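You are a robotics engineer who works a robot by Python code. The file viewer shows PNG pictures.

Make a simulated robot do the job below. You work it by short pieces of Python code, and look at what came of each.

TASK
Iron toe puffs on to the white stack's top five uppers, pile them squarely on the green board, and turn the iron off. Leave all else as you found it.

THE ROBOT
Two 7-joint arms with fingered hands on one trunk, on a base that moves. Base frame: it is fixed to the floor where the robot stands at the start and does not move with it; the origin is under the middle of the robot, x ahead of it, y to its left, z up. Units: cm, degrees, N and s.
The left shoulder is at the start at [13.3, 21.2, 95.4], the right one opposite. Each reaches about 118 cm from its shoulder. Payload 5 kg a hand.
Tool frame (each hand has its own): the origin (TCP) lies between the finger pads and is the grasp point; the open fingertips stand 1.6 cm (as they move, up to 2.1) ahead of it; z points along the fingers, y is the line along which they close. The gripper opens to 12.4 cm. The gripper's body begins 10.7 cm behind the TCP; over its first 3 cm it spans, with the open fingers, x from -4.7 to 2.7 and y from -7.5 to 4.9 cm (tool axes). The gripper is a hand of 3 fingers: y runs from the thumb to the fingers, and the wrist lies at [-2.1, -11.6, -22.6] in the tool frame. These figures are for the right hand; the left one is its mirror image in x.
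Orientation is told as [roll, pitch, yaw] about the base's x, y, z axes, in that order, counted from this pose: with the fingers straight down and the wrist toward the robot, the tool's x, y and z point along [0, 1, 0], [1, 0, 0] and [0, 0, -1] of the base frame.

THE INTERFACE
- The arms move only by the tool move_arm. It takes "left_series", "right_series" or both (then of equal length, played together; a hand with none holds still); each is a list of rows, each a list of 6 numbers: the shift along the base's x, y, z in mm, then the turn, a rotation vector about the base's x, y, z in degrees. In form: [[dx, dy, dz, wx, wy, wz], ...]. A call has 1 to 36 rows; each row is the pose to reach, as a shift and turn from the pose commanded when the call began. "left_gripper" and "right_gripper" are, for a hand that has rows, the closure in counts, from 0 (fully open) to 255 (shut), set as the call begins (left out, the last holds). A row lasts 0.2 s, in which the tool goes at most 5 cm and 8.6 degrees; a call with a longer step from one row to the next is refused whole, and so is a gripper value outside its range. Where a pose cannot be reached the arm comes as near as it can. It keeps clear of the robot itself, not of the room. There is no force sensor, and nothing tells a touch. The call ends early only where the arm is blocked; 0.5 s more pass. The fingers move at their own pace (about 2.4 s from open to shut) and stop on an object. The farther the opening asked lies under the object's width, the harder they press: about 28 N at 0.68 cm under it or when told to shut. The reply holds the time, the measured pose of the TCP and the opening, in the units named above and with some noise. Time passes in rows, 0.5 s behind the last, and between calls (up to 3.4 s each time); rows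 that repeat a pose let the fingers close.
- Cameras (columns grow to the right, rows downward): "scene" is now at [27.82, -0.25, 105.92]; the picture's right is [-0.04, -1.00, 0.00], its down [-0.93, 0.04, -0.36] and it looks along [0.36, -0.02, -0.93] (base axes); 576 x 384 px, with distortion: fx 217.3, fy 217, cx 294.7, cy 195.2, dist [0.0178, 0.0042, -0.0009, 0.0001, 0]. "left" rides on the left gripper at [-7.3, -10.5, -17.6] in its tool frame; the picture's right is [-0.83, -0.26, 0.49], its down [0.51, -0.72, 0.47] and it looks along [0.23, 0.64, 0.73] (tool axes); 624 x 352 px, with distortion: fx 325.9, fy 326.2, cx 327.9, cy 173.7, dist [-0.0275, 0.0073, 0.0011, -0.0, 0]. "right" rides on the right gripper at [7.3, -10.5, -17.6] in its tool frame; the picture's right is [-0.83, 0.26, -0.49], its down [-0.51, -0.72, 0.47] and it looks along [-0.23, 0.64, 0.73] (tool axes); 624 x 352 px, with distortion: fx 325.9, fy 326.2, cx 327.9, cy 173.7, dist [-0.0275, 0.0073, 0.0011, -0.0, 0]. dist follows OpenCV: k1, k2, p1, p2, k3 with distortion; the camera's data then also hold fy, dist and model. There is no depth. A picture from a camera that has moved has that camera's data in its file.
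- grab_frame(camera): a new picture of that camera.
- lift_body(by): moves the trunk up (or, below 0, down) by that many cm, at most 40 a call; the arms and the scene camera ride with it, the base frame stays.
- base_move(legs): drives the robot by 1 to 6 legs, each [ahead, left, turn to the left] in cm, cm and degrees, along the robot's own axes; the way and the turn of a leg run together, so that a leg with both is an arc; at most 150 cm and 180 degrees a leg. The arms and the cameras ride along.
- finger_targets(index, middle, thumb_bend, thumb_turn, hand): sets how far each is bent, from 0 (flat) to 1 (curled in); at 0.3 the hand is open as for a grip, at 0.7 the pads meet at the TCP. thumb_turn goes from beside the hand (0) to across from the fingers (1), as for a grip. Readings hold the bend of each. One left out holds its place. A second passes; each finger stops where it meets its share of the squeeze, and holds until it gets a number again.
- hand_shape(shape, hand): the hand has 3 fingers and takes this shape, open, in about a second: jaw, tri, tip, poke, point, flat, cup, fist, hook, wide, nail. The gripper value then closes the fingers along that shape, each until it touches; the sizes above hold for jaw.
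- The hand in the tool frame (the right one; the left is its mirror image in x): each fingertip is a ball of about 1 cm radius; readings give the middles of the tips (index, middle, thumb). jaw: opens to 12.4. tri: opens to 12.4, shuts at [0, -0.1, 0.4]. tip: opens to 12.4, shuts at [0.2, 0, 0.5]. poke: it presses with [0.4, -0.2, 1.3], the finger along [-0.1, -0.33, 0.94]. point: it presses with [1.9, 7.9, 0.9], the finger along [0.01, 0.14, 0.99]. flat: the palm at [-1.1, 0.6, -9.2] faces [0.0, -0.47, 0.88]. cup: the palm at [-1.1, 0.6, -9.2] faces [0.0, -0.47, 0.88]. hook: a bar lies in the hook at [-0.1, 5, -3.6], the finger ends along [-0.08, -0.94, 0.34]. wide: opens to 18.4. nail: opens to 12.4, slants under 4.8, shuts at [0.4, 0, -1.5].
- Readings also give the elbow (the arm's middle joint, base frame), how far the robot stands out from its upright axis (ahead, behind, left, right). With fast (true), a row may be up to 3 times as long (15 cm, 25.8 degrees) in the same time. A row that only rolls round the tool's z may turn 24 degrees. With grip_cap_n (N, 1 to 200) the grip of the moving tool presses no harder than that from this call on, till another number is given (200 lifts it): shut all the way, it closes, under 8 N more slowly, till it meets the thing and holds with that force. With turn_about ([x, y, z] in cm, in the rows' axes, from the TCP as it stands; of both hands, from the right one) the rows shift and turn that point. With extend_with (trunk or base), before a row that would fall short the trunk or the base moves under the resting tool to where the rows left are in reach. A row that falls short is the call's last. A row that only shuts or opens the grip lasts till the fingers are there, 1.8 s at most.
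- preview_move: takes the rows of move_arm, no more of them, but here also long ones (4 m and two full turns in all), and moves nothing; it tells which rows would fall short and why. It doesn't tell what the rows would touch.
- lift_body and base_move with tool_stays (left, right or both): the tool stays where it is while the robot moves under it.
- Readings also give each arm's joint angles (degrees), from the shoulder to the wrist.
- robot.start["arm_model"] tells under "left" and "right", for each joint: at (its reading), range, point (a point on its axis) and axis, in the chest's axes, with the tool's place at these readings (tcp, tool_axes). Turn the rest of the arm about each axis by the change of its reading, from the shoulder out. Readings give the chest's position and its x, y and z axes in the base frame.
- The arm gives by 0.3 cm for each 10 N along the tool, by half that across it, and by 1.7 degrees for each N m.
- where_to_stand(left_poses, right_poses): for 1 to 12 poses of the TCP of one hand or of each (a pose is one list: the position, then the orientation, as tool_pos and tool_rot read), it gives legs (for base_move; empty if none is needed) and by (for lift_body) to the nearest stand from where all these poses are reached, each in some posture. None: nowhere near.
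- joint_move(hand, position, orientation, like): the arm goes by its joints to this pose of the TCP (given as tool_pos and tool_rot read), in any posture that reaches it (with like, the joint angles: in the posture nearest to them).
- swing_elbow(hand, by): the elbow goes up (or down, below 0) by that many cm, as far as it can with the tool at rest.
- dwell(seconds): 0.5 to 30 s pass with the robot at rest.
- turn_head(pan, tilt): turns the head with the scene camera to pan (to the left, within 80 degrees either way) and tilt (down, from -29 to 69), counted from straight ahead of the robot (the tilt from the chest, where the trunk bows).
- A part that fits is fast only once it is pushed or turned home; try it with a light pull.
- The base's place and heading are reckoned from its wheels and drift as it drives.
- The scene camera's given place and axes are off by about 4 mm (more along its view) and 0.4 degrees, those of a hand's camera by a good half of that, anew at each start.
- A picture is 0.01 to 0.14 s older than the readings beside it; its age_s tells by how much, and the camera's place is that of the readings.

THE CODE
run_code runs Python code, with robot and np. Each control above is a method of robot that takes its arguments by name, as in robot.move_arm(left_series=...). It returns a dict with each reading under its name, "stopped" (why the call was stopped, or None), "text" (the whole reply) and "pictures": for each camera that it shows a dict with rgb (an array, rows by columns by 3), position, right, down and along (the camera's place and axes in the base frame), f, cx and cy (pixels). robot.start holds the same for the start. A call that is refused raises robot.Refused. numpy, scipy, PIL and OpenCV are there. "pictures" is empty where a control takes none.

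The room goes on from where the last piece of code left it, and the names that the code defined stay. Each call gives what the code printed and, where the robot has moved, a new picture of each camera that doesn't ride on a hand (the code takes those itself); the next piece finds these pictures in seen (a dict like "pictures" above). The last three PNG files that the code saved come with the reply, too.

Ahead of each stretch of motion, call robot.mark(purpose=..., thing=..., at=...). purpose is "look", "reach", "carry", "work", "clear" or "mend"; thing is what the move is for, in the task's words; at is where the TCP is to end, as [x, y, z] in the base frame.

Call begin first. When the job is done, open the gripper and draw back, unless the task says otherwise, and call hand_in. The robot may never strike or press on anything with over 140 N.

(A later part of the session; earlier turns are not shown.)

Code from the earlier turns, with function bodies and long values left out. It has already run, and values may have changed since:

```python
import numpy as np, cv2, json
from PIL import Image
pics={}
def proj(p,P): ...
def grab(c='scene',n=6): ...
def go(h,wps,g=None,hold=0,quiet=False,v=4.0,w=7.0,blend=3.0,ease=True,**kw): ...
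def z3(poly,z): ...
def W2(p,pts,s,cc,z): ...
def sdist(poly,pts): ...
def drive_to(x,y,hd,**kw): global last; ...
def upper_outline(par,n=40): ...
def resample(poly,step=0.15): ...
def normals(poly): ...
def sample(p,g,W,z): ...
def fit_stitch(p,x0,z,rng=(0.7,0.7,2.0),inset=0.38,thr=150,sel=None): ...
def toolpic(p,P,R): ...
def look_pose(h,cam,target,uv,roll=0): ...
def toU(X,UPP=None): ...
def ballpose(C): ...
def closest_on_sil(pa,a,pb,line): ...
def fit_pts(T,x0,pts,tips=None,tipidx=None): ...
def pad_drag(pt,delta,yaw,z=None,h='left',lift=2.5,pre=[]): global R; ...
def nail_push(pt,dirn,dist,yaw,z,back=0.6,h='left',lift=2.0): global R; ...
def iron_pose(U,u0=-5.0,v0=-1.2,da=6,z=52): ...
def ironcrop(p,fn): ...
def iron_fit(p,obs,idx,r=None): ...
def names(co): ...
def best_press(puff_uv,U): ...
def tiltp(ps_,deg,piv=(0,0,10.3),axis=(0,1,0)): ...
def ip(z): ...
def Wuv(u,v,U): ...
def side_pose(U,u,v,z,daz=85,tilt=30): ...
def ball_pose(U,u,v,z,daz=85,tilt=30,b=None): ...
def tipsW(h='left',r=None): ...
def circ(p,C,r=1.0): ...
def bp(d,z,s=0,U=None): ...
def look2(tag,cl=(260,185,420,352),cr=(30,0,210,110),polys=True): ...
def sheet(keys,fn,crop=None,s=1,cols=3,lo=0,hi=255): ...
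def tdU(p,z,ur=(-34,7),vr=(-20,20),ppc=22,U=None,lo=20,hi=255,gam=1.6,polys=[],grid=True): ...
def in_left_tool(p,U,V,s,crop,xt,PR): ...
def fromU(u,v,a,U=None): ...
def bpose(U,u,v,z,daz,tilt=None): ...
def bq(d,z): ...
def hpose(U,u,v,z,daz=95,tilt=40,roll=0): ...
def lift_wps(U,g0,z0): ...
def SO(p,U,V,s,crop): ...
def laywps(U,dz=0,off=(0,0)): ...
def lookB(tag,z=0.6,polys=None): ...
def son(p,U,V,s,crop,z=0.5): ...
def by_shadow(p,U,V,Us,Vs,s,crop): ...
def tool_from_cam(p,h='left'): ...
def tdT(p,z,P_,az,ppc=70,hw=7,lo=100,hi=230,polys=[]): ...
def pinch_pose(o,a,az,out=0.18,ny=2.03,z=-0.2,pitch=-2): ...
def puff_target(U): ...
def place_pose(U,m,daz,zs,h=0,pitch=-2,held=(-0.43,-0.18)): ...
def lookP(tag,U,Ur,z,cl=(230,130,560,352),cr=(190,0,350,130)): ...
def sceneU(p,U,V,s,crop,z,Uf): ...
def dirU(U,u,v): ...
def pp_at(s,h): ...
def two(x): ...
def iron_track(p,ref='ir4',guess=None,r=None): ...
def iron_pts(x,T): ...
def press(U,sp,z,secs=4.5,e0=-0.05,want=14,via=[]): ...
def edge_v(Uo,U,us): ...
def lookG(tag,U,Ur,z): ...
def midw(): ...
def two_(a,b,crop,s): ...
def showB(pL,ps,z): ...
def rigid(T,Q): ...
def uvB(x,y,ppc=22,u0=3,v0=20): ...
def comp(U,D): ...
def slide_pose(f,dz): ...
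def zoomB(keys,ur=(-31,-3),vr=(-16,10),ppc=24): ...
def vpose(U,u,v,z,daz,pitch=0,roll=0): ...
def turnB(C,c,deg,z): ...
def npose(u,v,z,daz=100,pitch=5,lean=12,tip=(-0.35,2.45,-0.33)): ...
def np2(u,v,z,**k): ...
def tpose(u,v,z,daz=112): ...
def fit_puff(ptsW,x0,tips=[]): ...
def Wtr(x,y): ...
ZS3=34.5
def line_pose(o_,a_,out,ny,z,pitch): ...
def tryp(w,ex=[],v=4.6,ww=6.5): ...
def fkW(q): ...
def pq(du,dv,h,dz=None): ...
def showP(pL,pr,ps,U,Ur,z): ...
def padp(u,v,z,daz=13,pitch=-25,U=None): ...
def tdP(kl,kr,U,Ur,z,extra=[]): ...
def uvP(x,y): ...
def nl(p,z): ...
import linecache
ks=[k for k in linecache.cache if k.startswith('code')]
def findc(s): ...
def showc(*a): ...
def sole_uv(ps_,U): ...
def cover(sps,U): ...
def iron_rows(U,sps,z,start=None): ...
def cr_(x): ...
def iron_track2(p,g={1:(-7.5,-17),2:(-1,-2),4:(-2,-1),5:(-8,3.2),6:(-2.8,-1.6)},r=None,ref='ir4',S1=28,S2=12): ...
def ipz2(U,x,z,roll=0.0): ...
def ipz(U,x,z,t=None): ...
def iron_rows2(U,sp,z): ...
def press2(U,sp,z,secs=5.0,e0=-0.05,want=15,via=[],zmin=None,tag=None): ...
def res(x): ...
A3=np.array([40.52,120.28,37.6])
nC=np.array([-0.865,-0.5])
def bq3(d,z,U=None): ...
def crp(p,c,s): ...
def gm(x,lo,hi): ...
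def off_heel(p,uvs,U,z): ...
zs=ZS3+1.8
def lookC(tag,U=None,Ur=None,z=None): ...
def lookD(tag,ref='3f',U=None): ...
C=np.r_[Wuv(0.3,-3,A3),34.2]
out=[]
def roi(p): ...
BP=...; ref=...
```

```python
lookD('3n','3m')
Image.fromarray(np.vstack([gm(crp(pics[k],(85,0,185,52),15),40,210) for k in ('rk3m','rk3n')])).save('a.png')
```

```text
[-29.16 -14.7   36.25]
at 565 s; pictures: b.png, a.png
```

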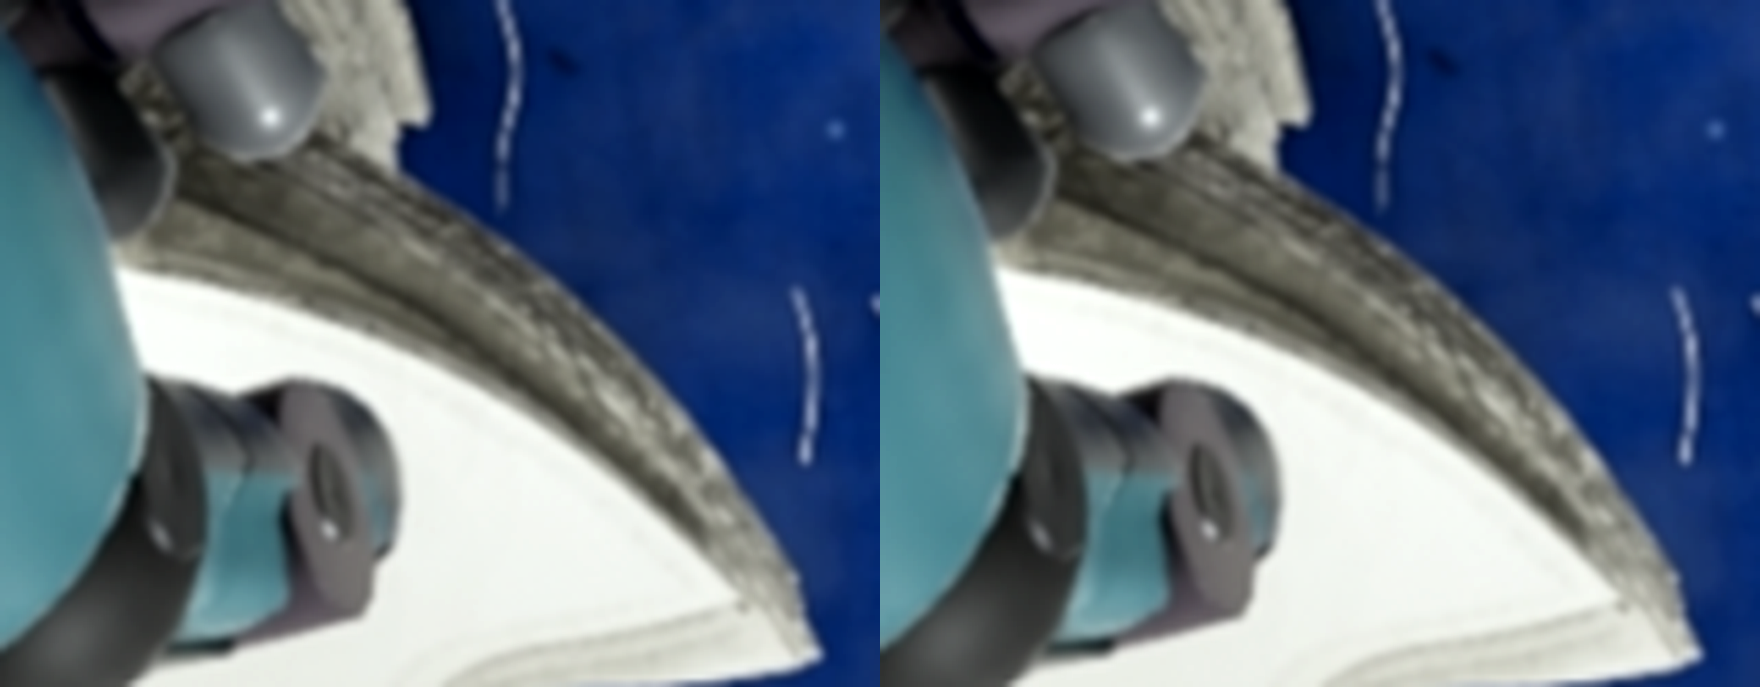

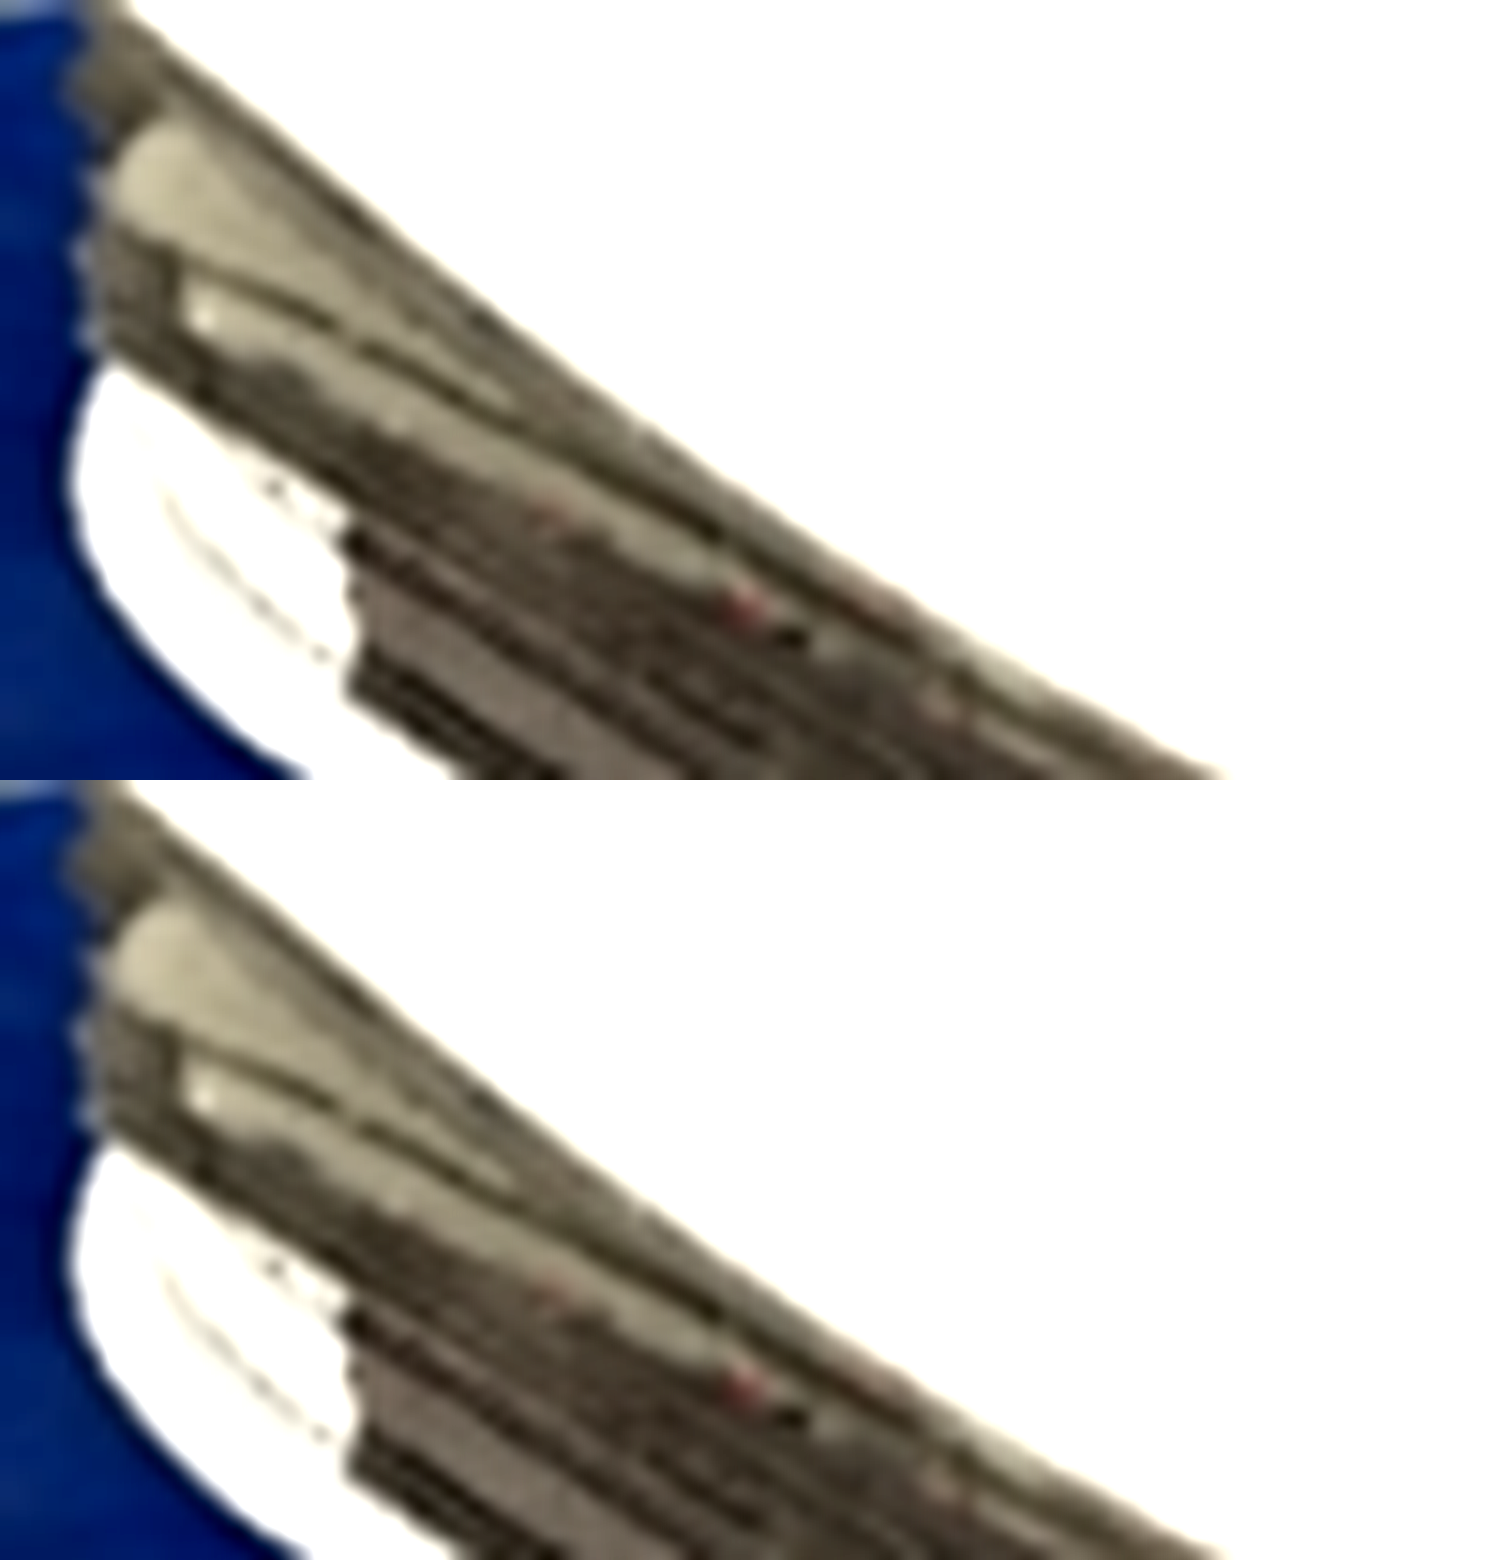

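```python
pics['k3n']=grab('left',60)
ims=[gm(crp(pics[k],(295,225,375,285),10),40,190) for k in ('u14','k3g','k3l','k3n')]
Image.fromarray(np.vstack([np.hstack(ims[:2]),np.hstack(ims[2:])])).save('a.png')
ims=[gm(crp(pics[k],(345,245,425,305),10),40,210) for k in ('k3c','k3j','k3l','k3n')]
Image.fromarray(np.vstack([np.hstack(ims[:2]),np.hstack(ims[2:])])).save('b.png')
```

```text
at 565 s; pictures: a.png, b.png
```

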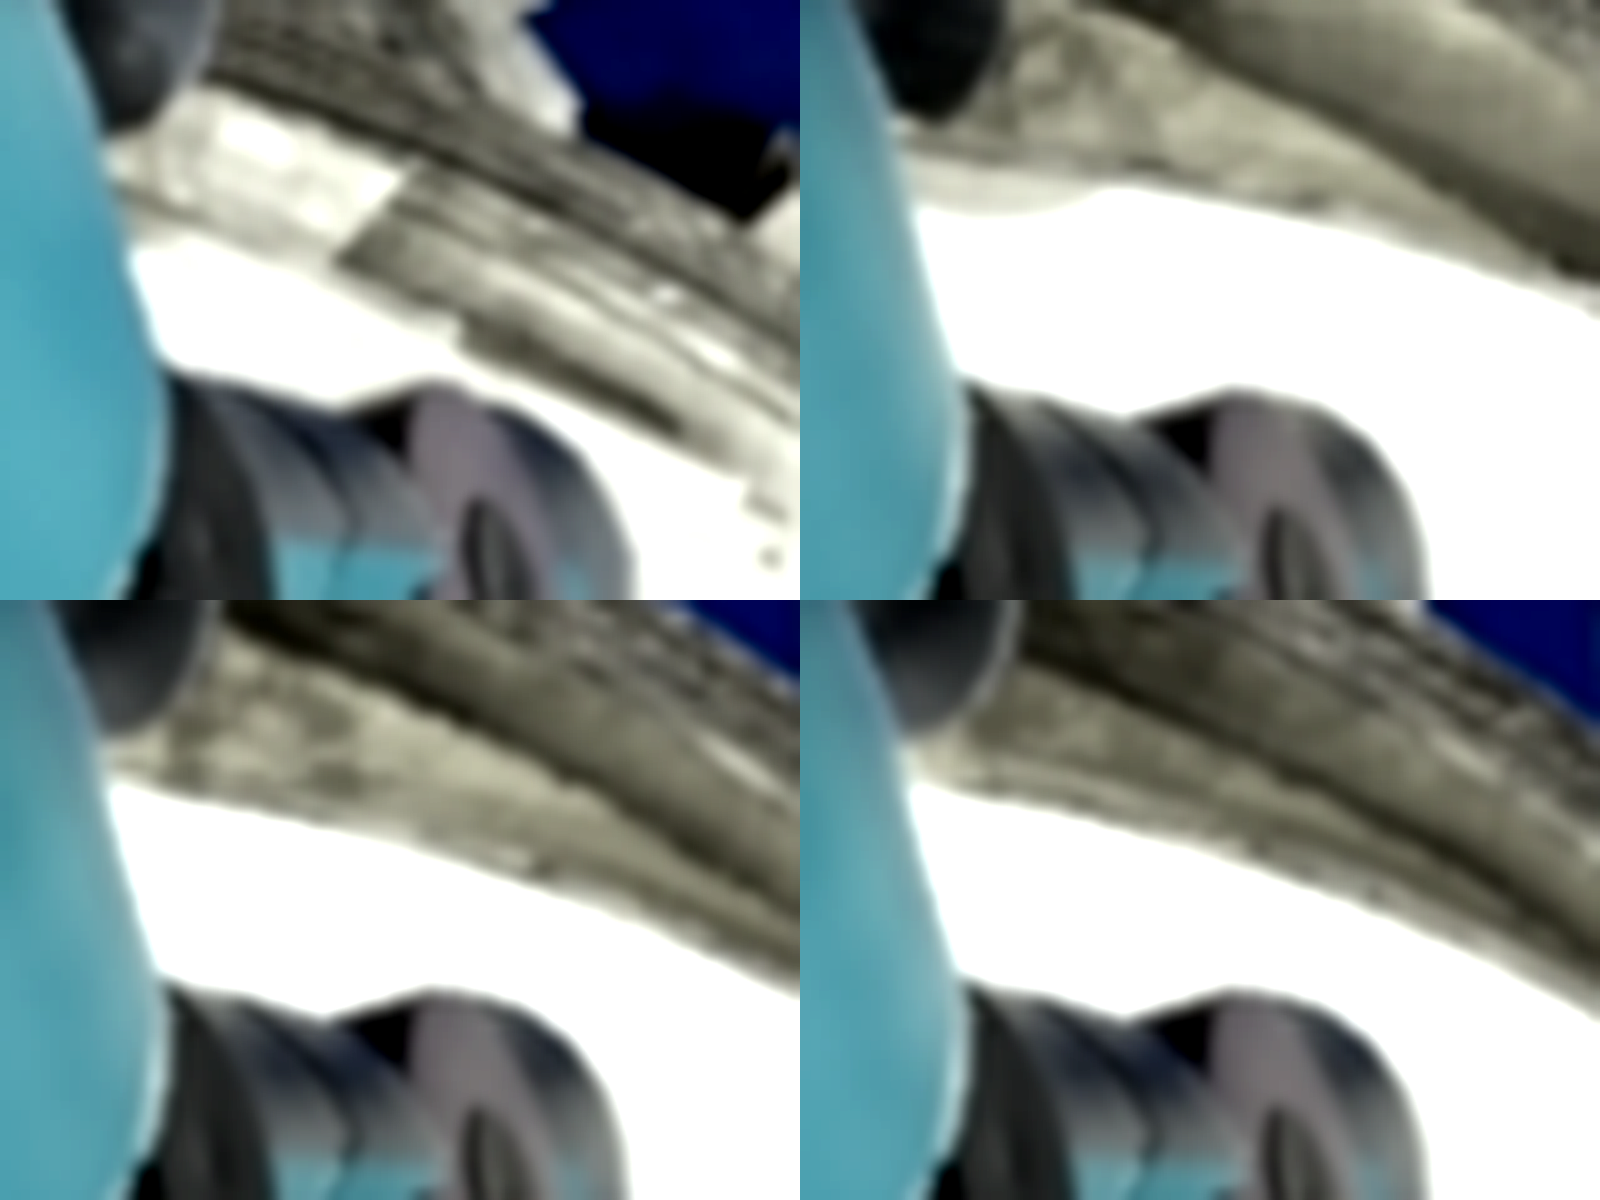

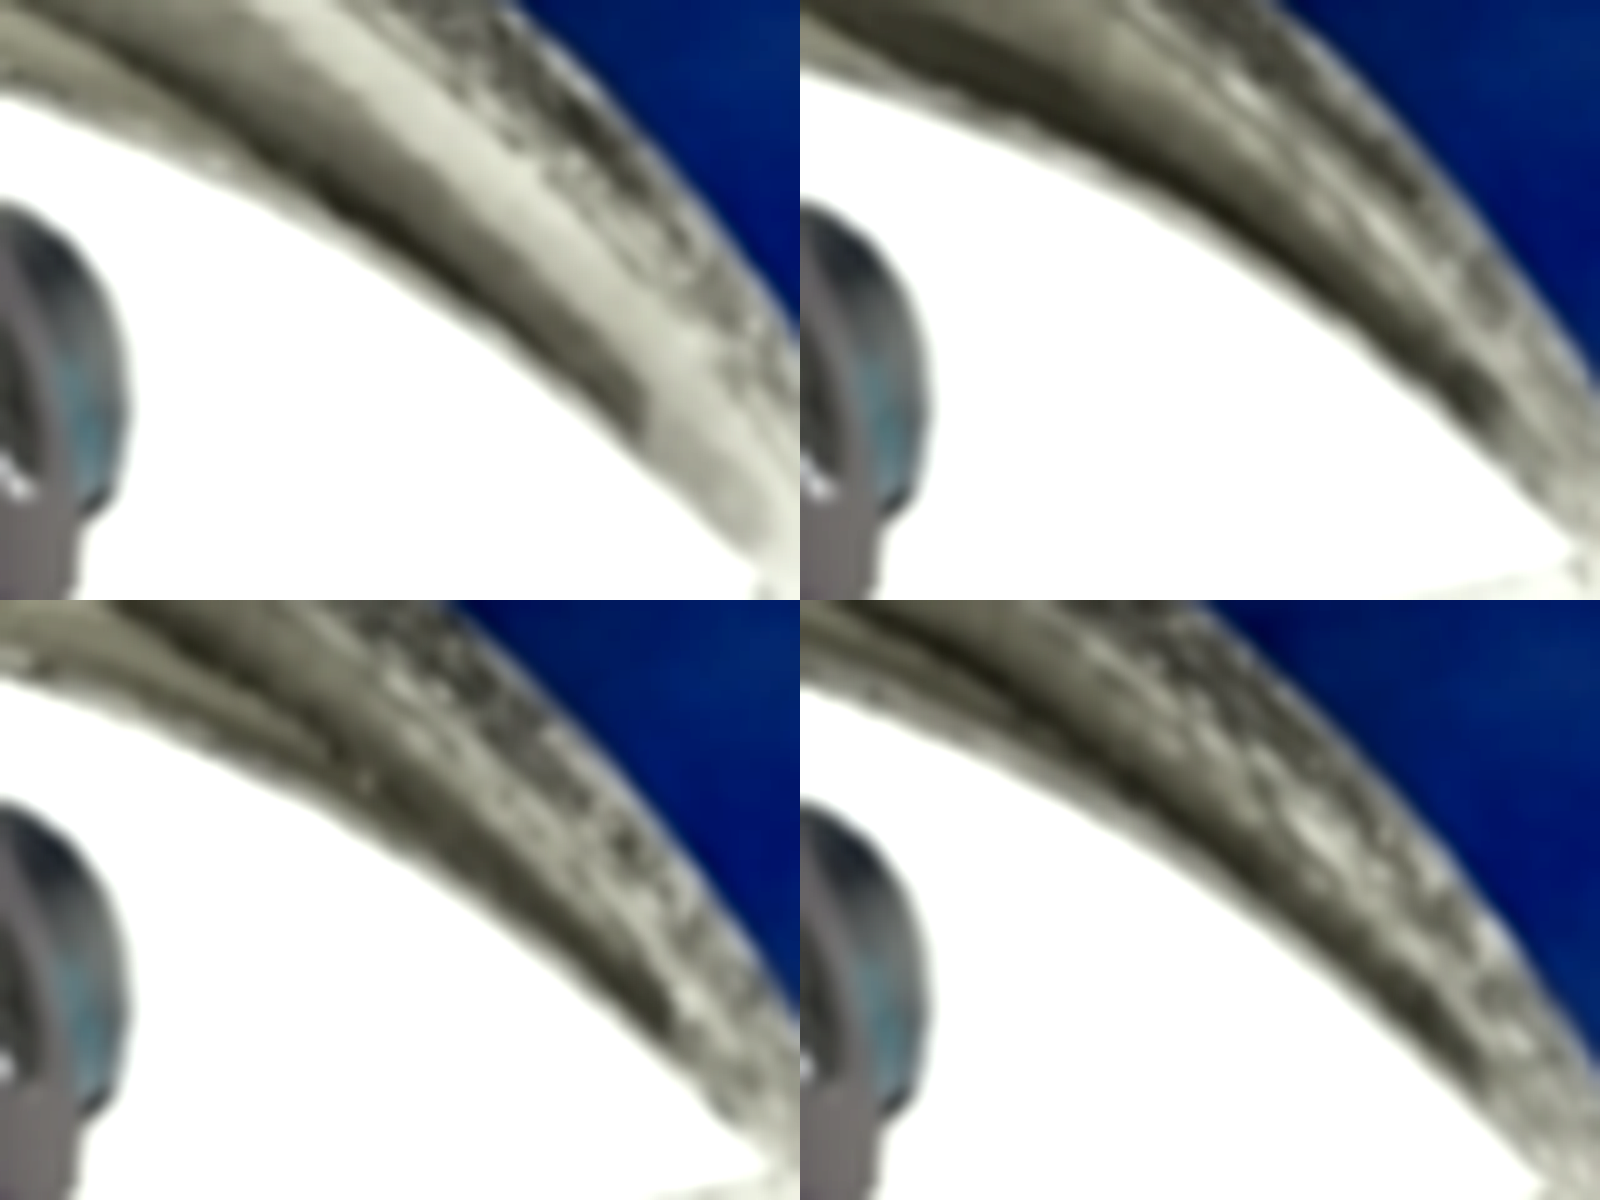

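```python
BP=BP+nC*0.07
go('left',[bpose(A3,*BP,zs,80)],v=0.2,quiet=True)
lookD('3o','3n')
Image.fromarray(np.vstack([gm(crp(pics[k],(85,0,185,52),15),40,210) for k in ('rk3n','rk3o')])).save('a.png')
```

```text
[-29.16 -14.71  36.26]
at 565 s; pictures: scene, b.png, a.png
```

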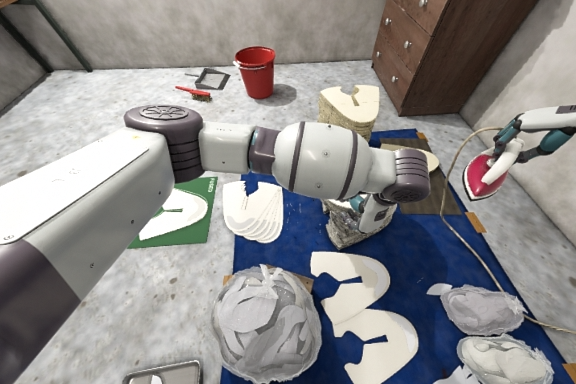

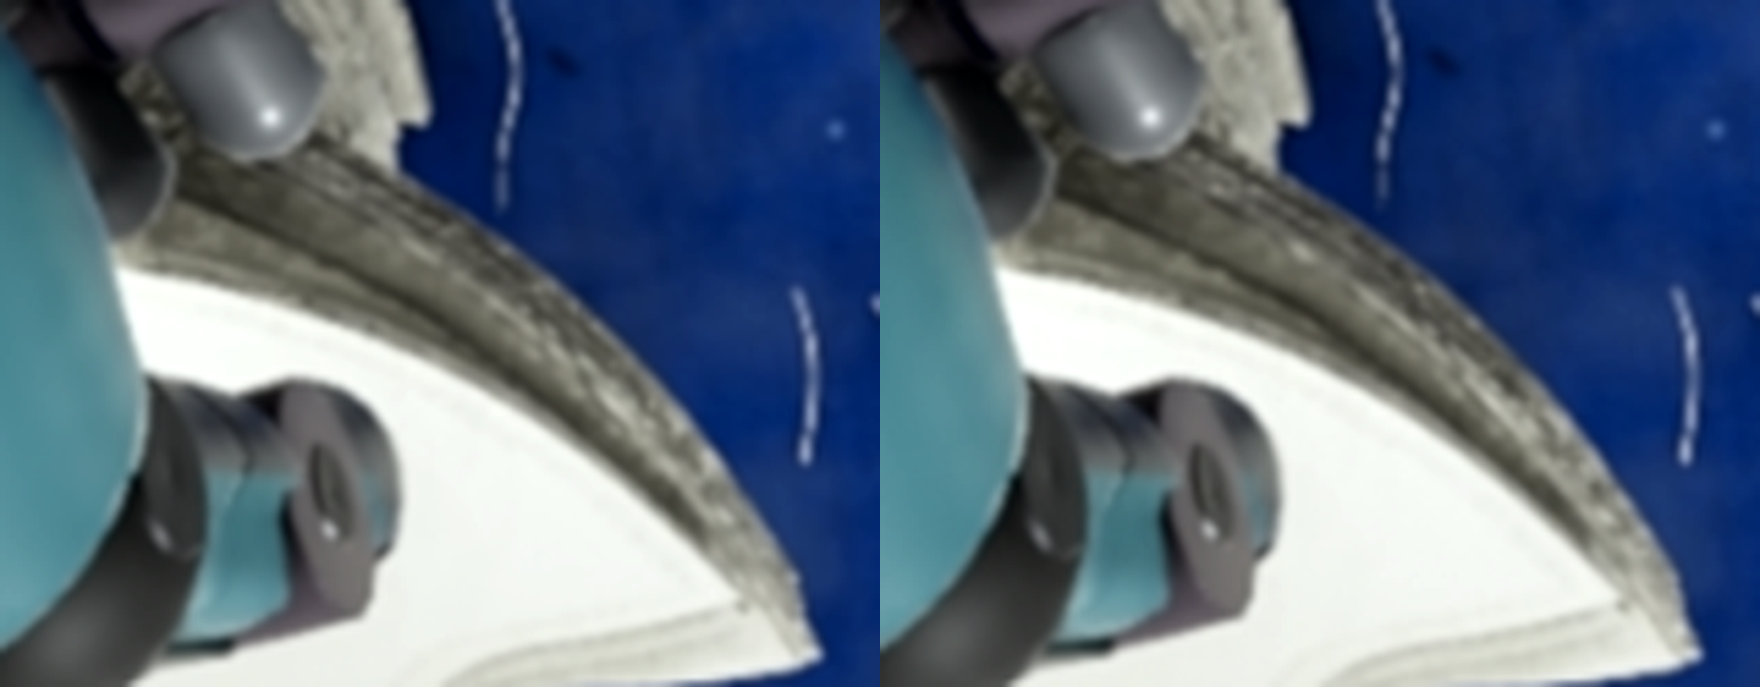

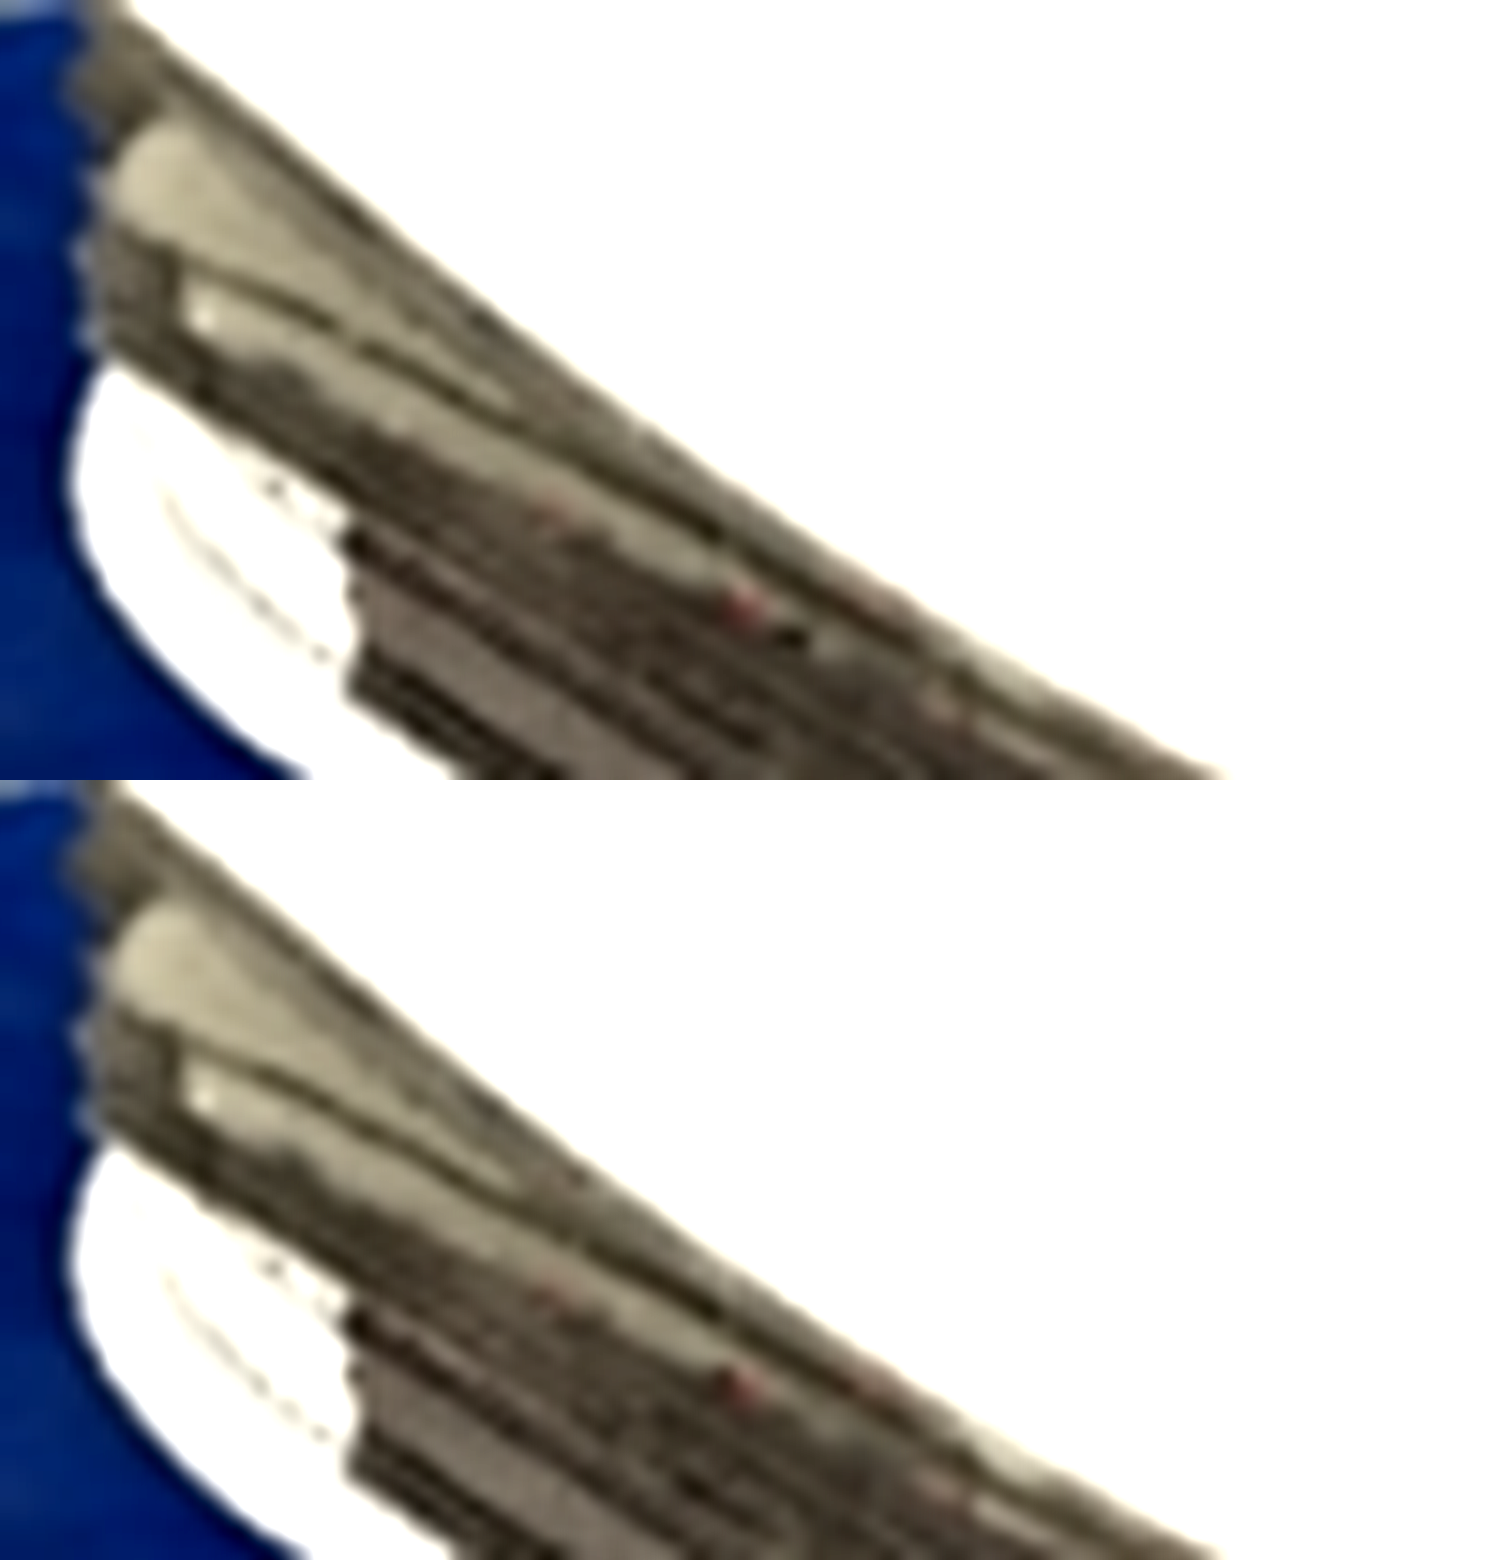

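```python
BP=BP+nC*0.05
go('left',[bpose(A3,*BP,zs,80)],v=0.2,quiet=True)
lookD('3p','3o')
Image.fromarray(np.vstack([gm(crp(pics[k],(85,0,185,52),15),40,210) for k in ('rk3o','rk3p')])).save('a.png')
```

```text
[-29.15 -14.78  36.16]
at 566 s; pictures: scene, b.png, a.png
```

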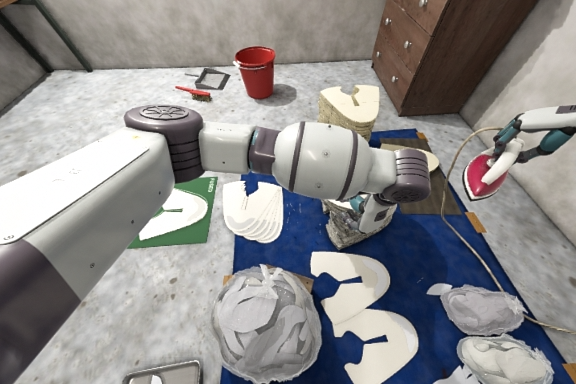

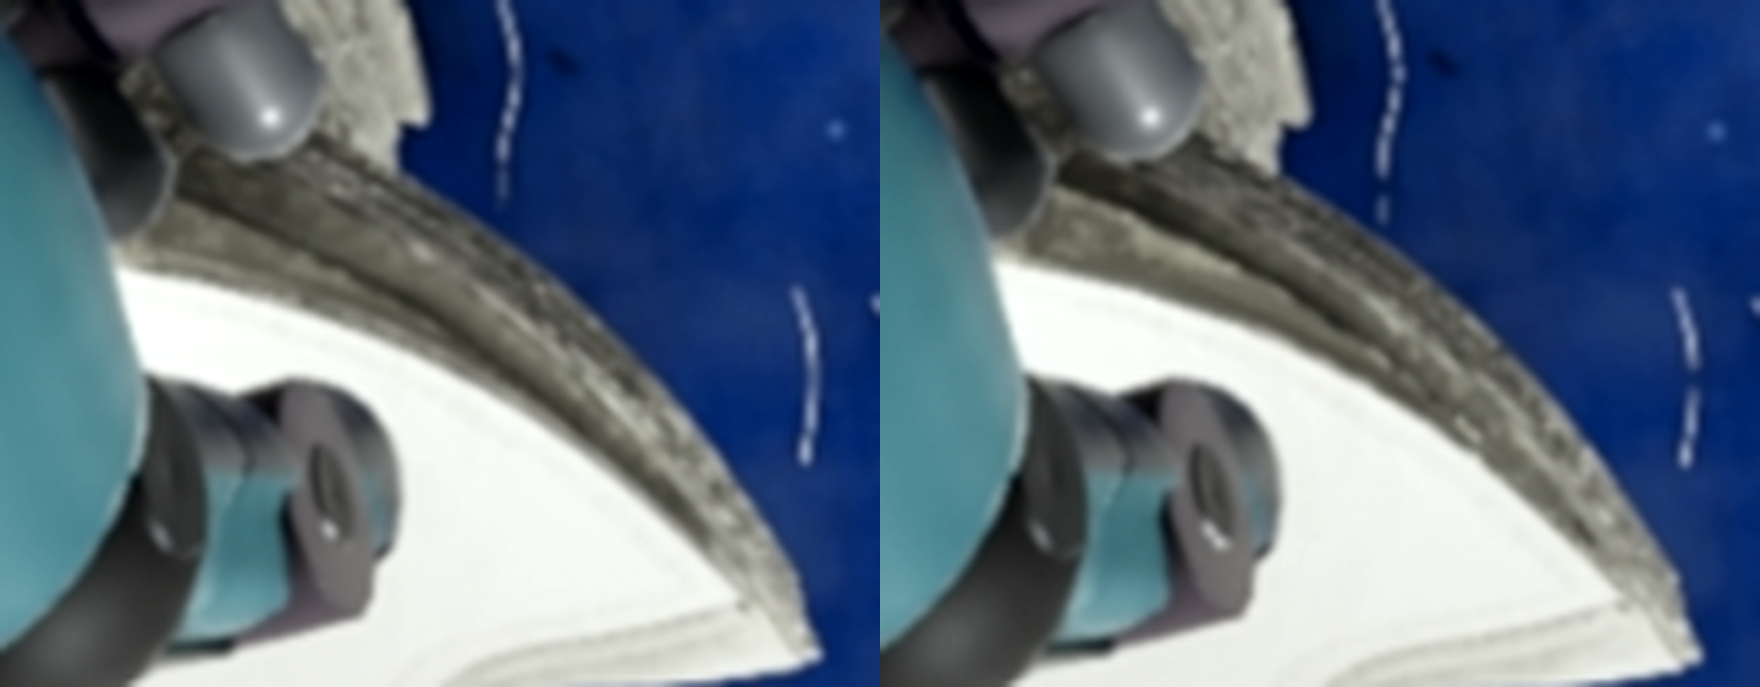

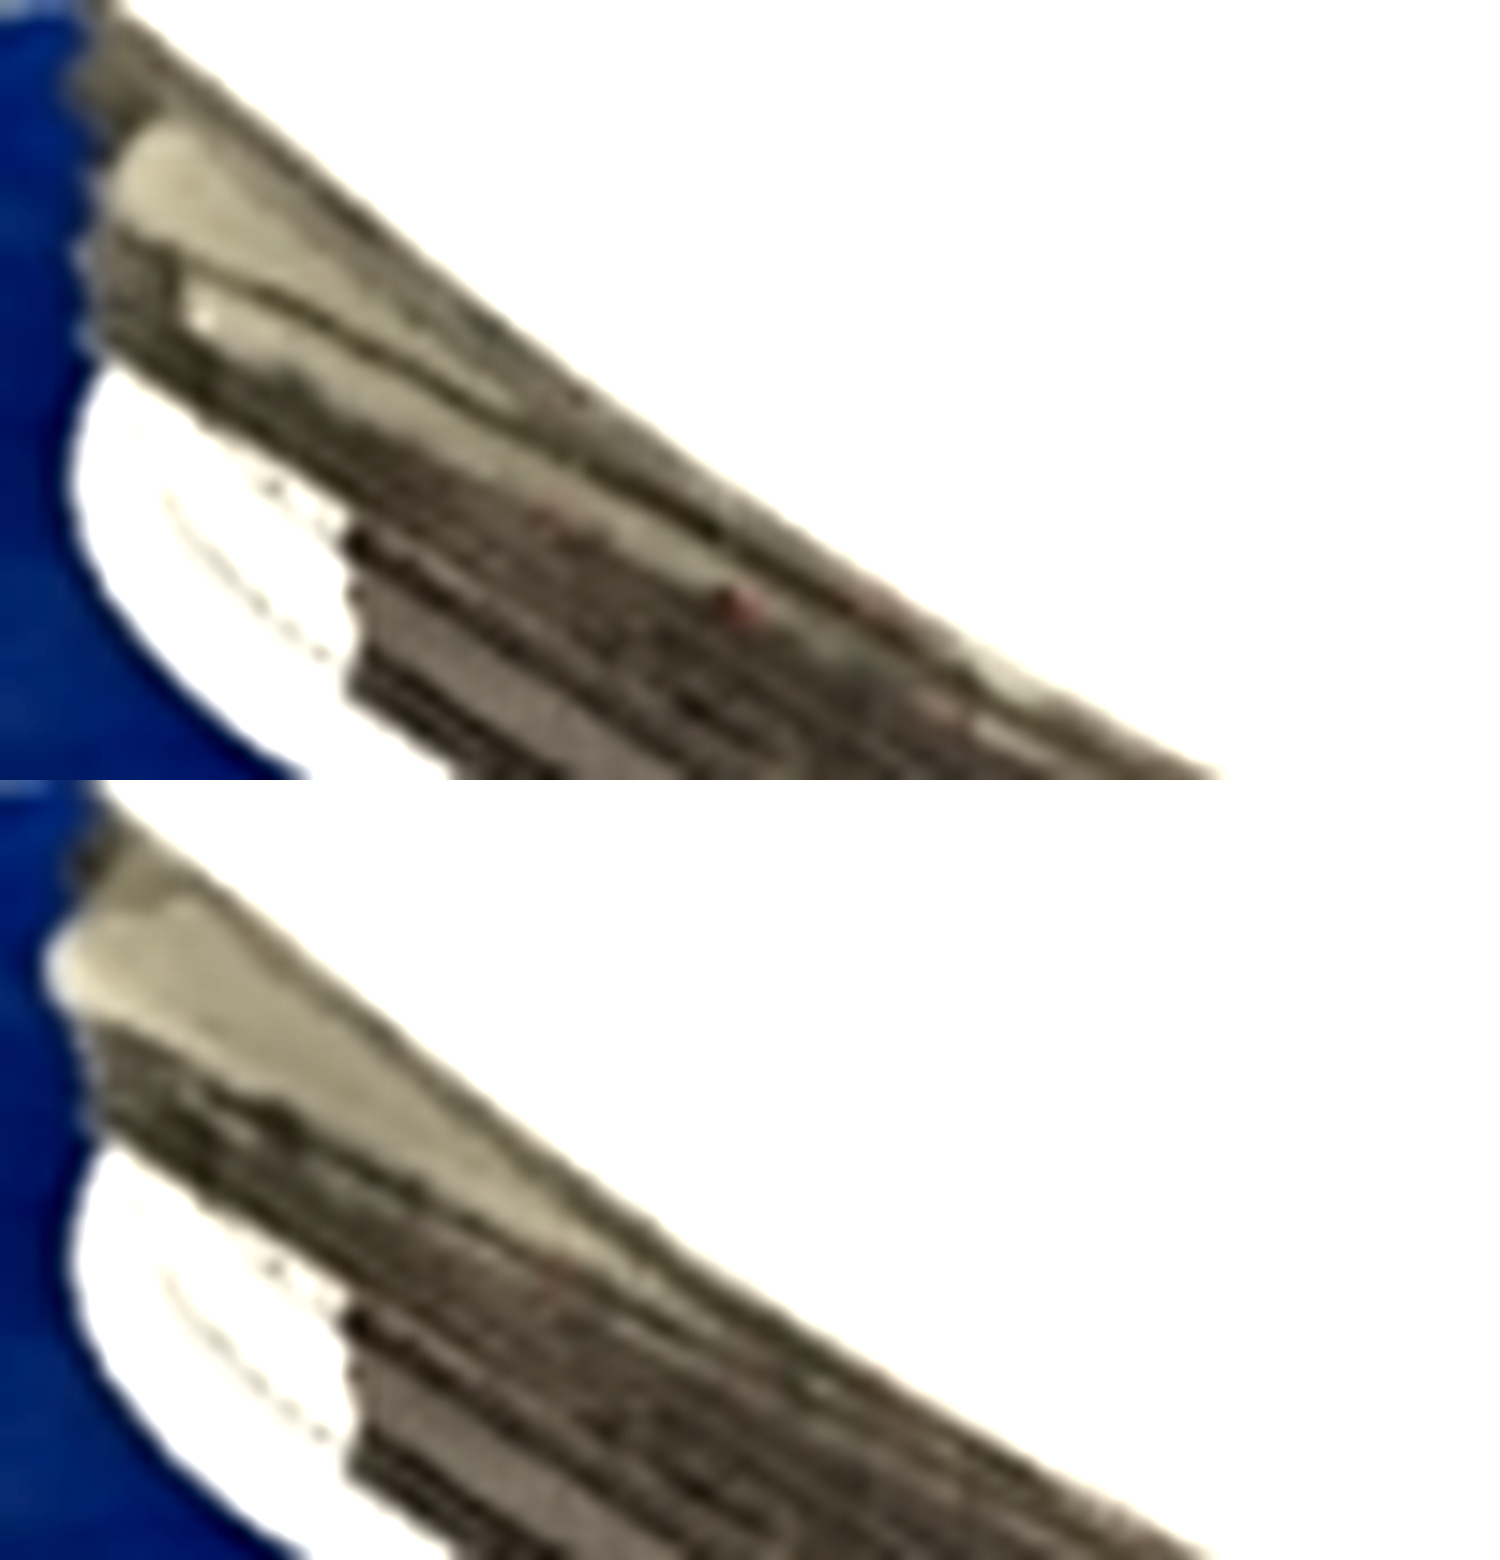

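```python
robot.mark(purpose='reach',thing='upper 3',at=[float(v) for v in np.round(bpose(A3,-6.8,-5.5,ZS3+1.75,95)[0],1)])
go('left',[bpose(A3,*(BP-nC*0.7),zs+0.1,80),bpose(A3,-27.4,-13.8,zs+0.05,81)],v=0.5,blend=0.3,quiet=True)
lookC('3q')
```

```text
[[-29.62 -13.29  36.18]
 [-27.36 -13.64  36.19]
 [-28.27 -10.36  40.25]]
at 567 s; pictures: scene, b.png, a.png
```

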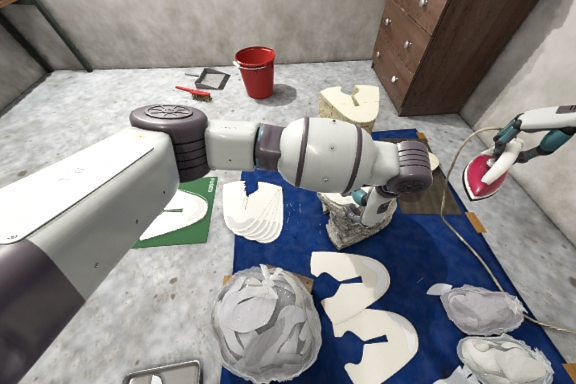

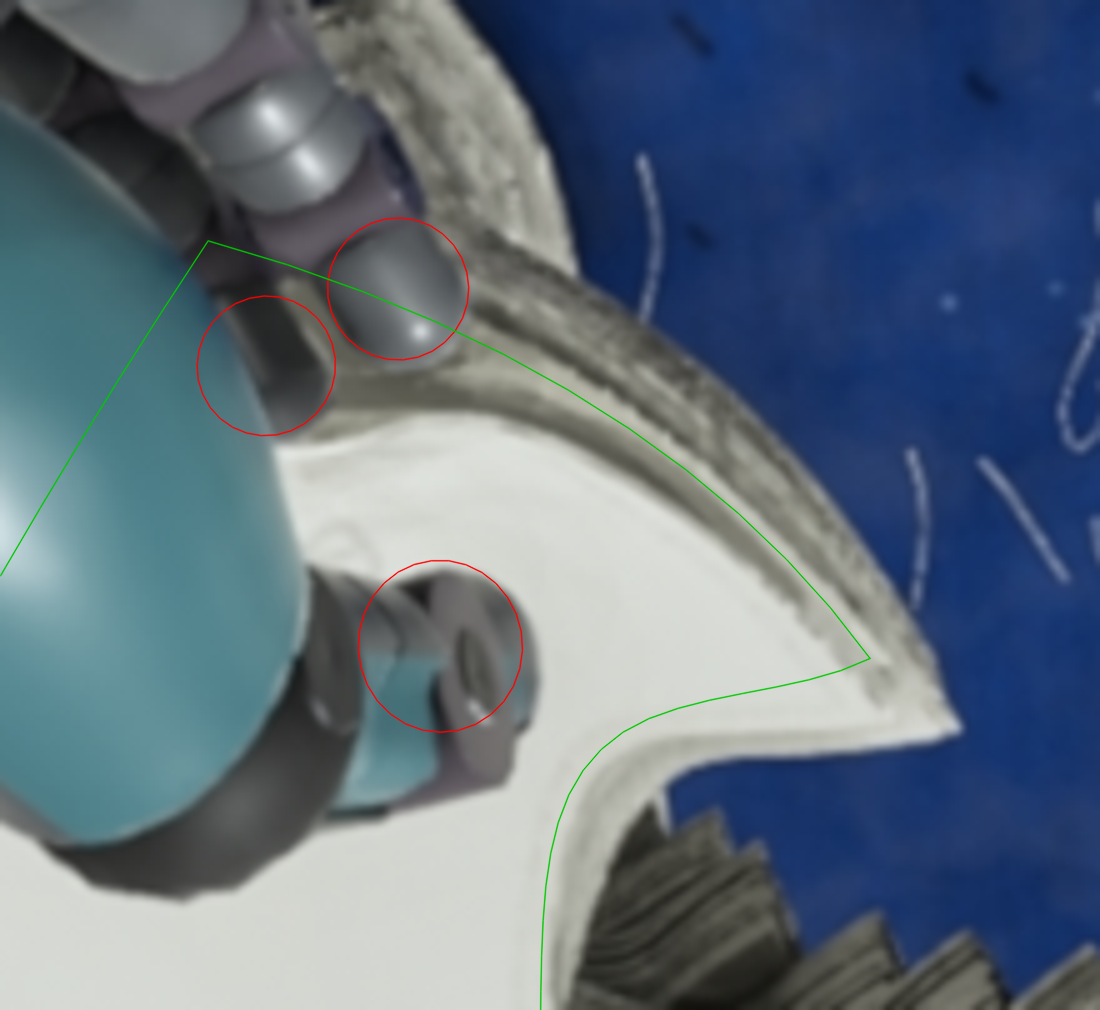

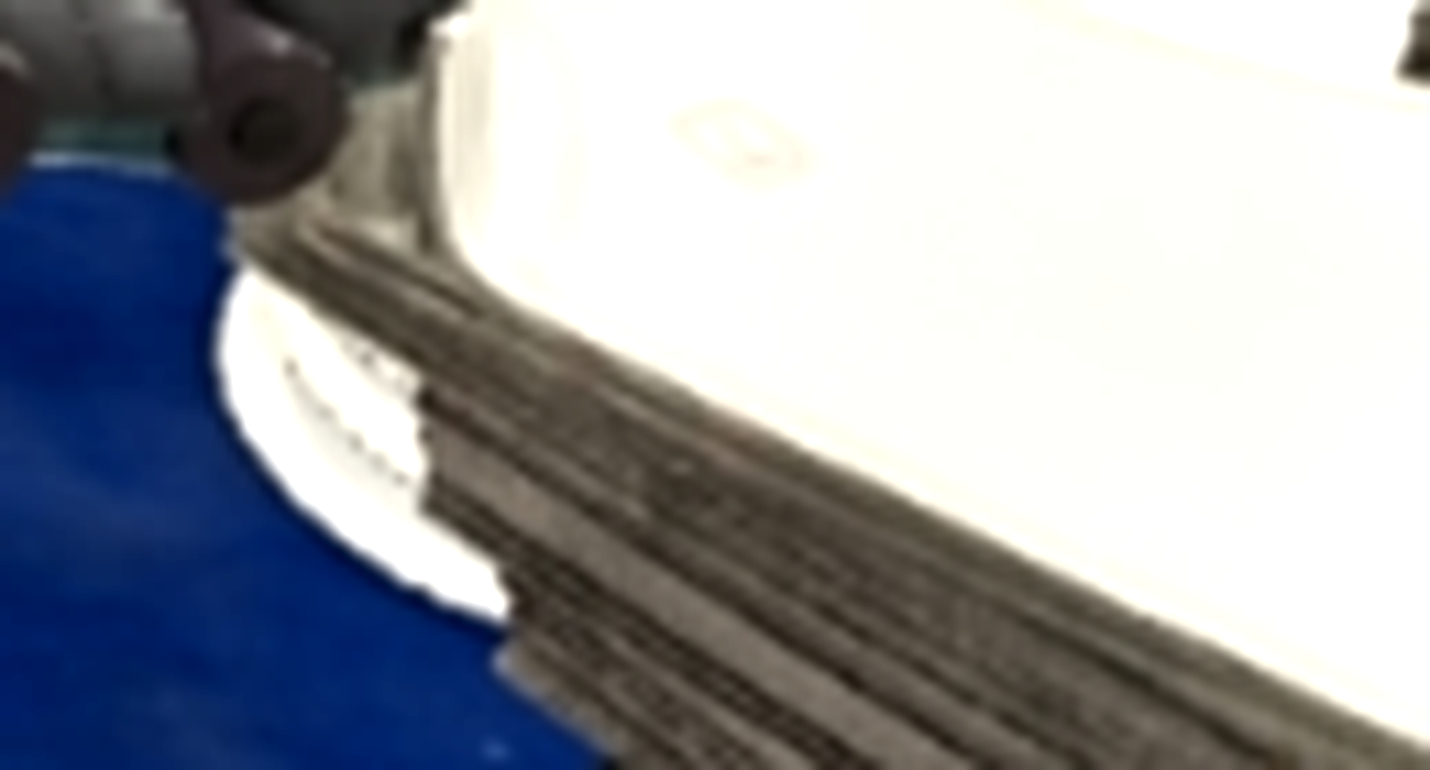

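```python
robot.mark(purpose='mend',thing='upper 3 (get the fingertip under its curled corner)',at=[float(v) for v in np.round(bpose(A3,-28.3,-14.3,ZS3+1.05,81)[0],1)])
go('left',[bpose(A3,-27.4,-13.8,ZS3+1.05,81)],v=0.3,quiet=True)
lookD('3r','3q')
go('left',[bpose(A3,-28.35,-14.35,ZS3+1.05,81)],v=0.35,quiet=True)
lookD('3s','3r')
```

```text
[-27.48 -13.71  35.47]
[-28.28 -14.27  35.46]
at 570 s; pictures: scene, b.png, a.png
```

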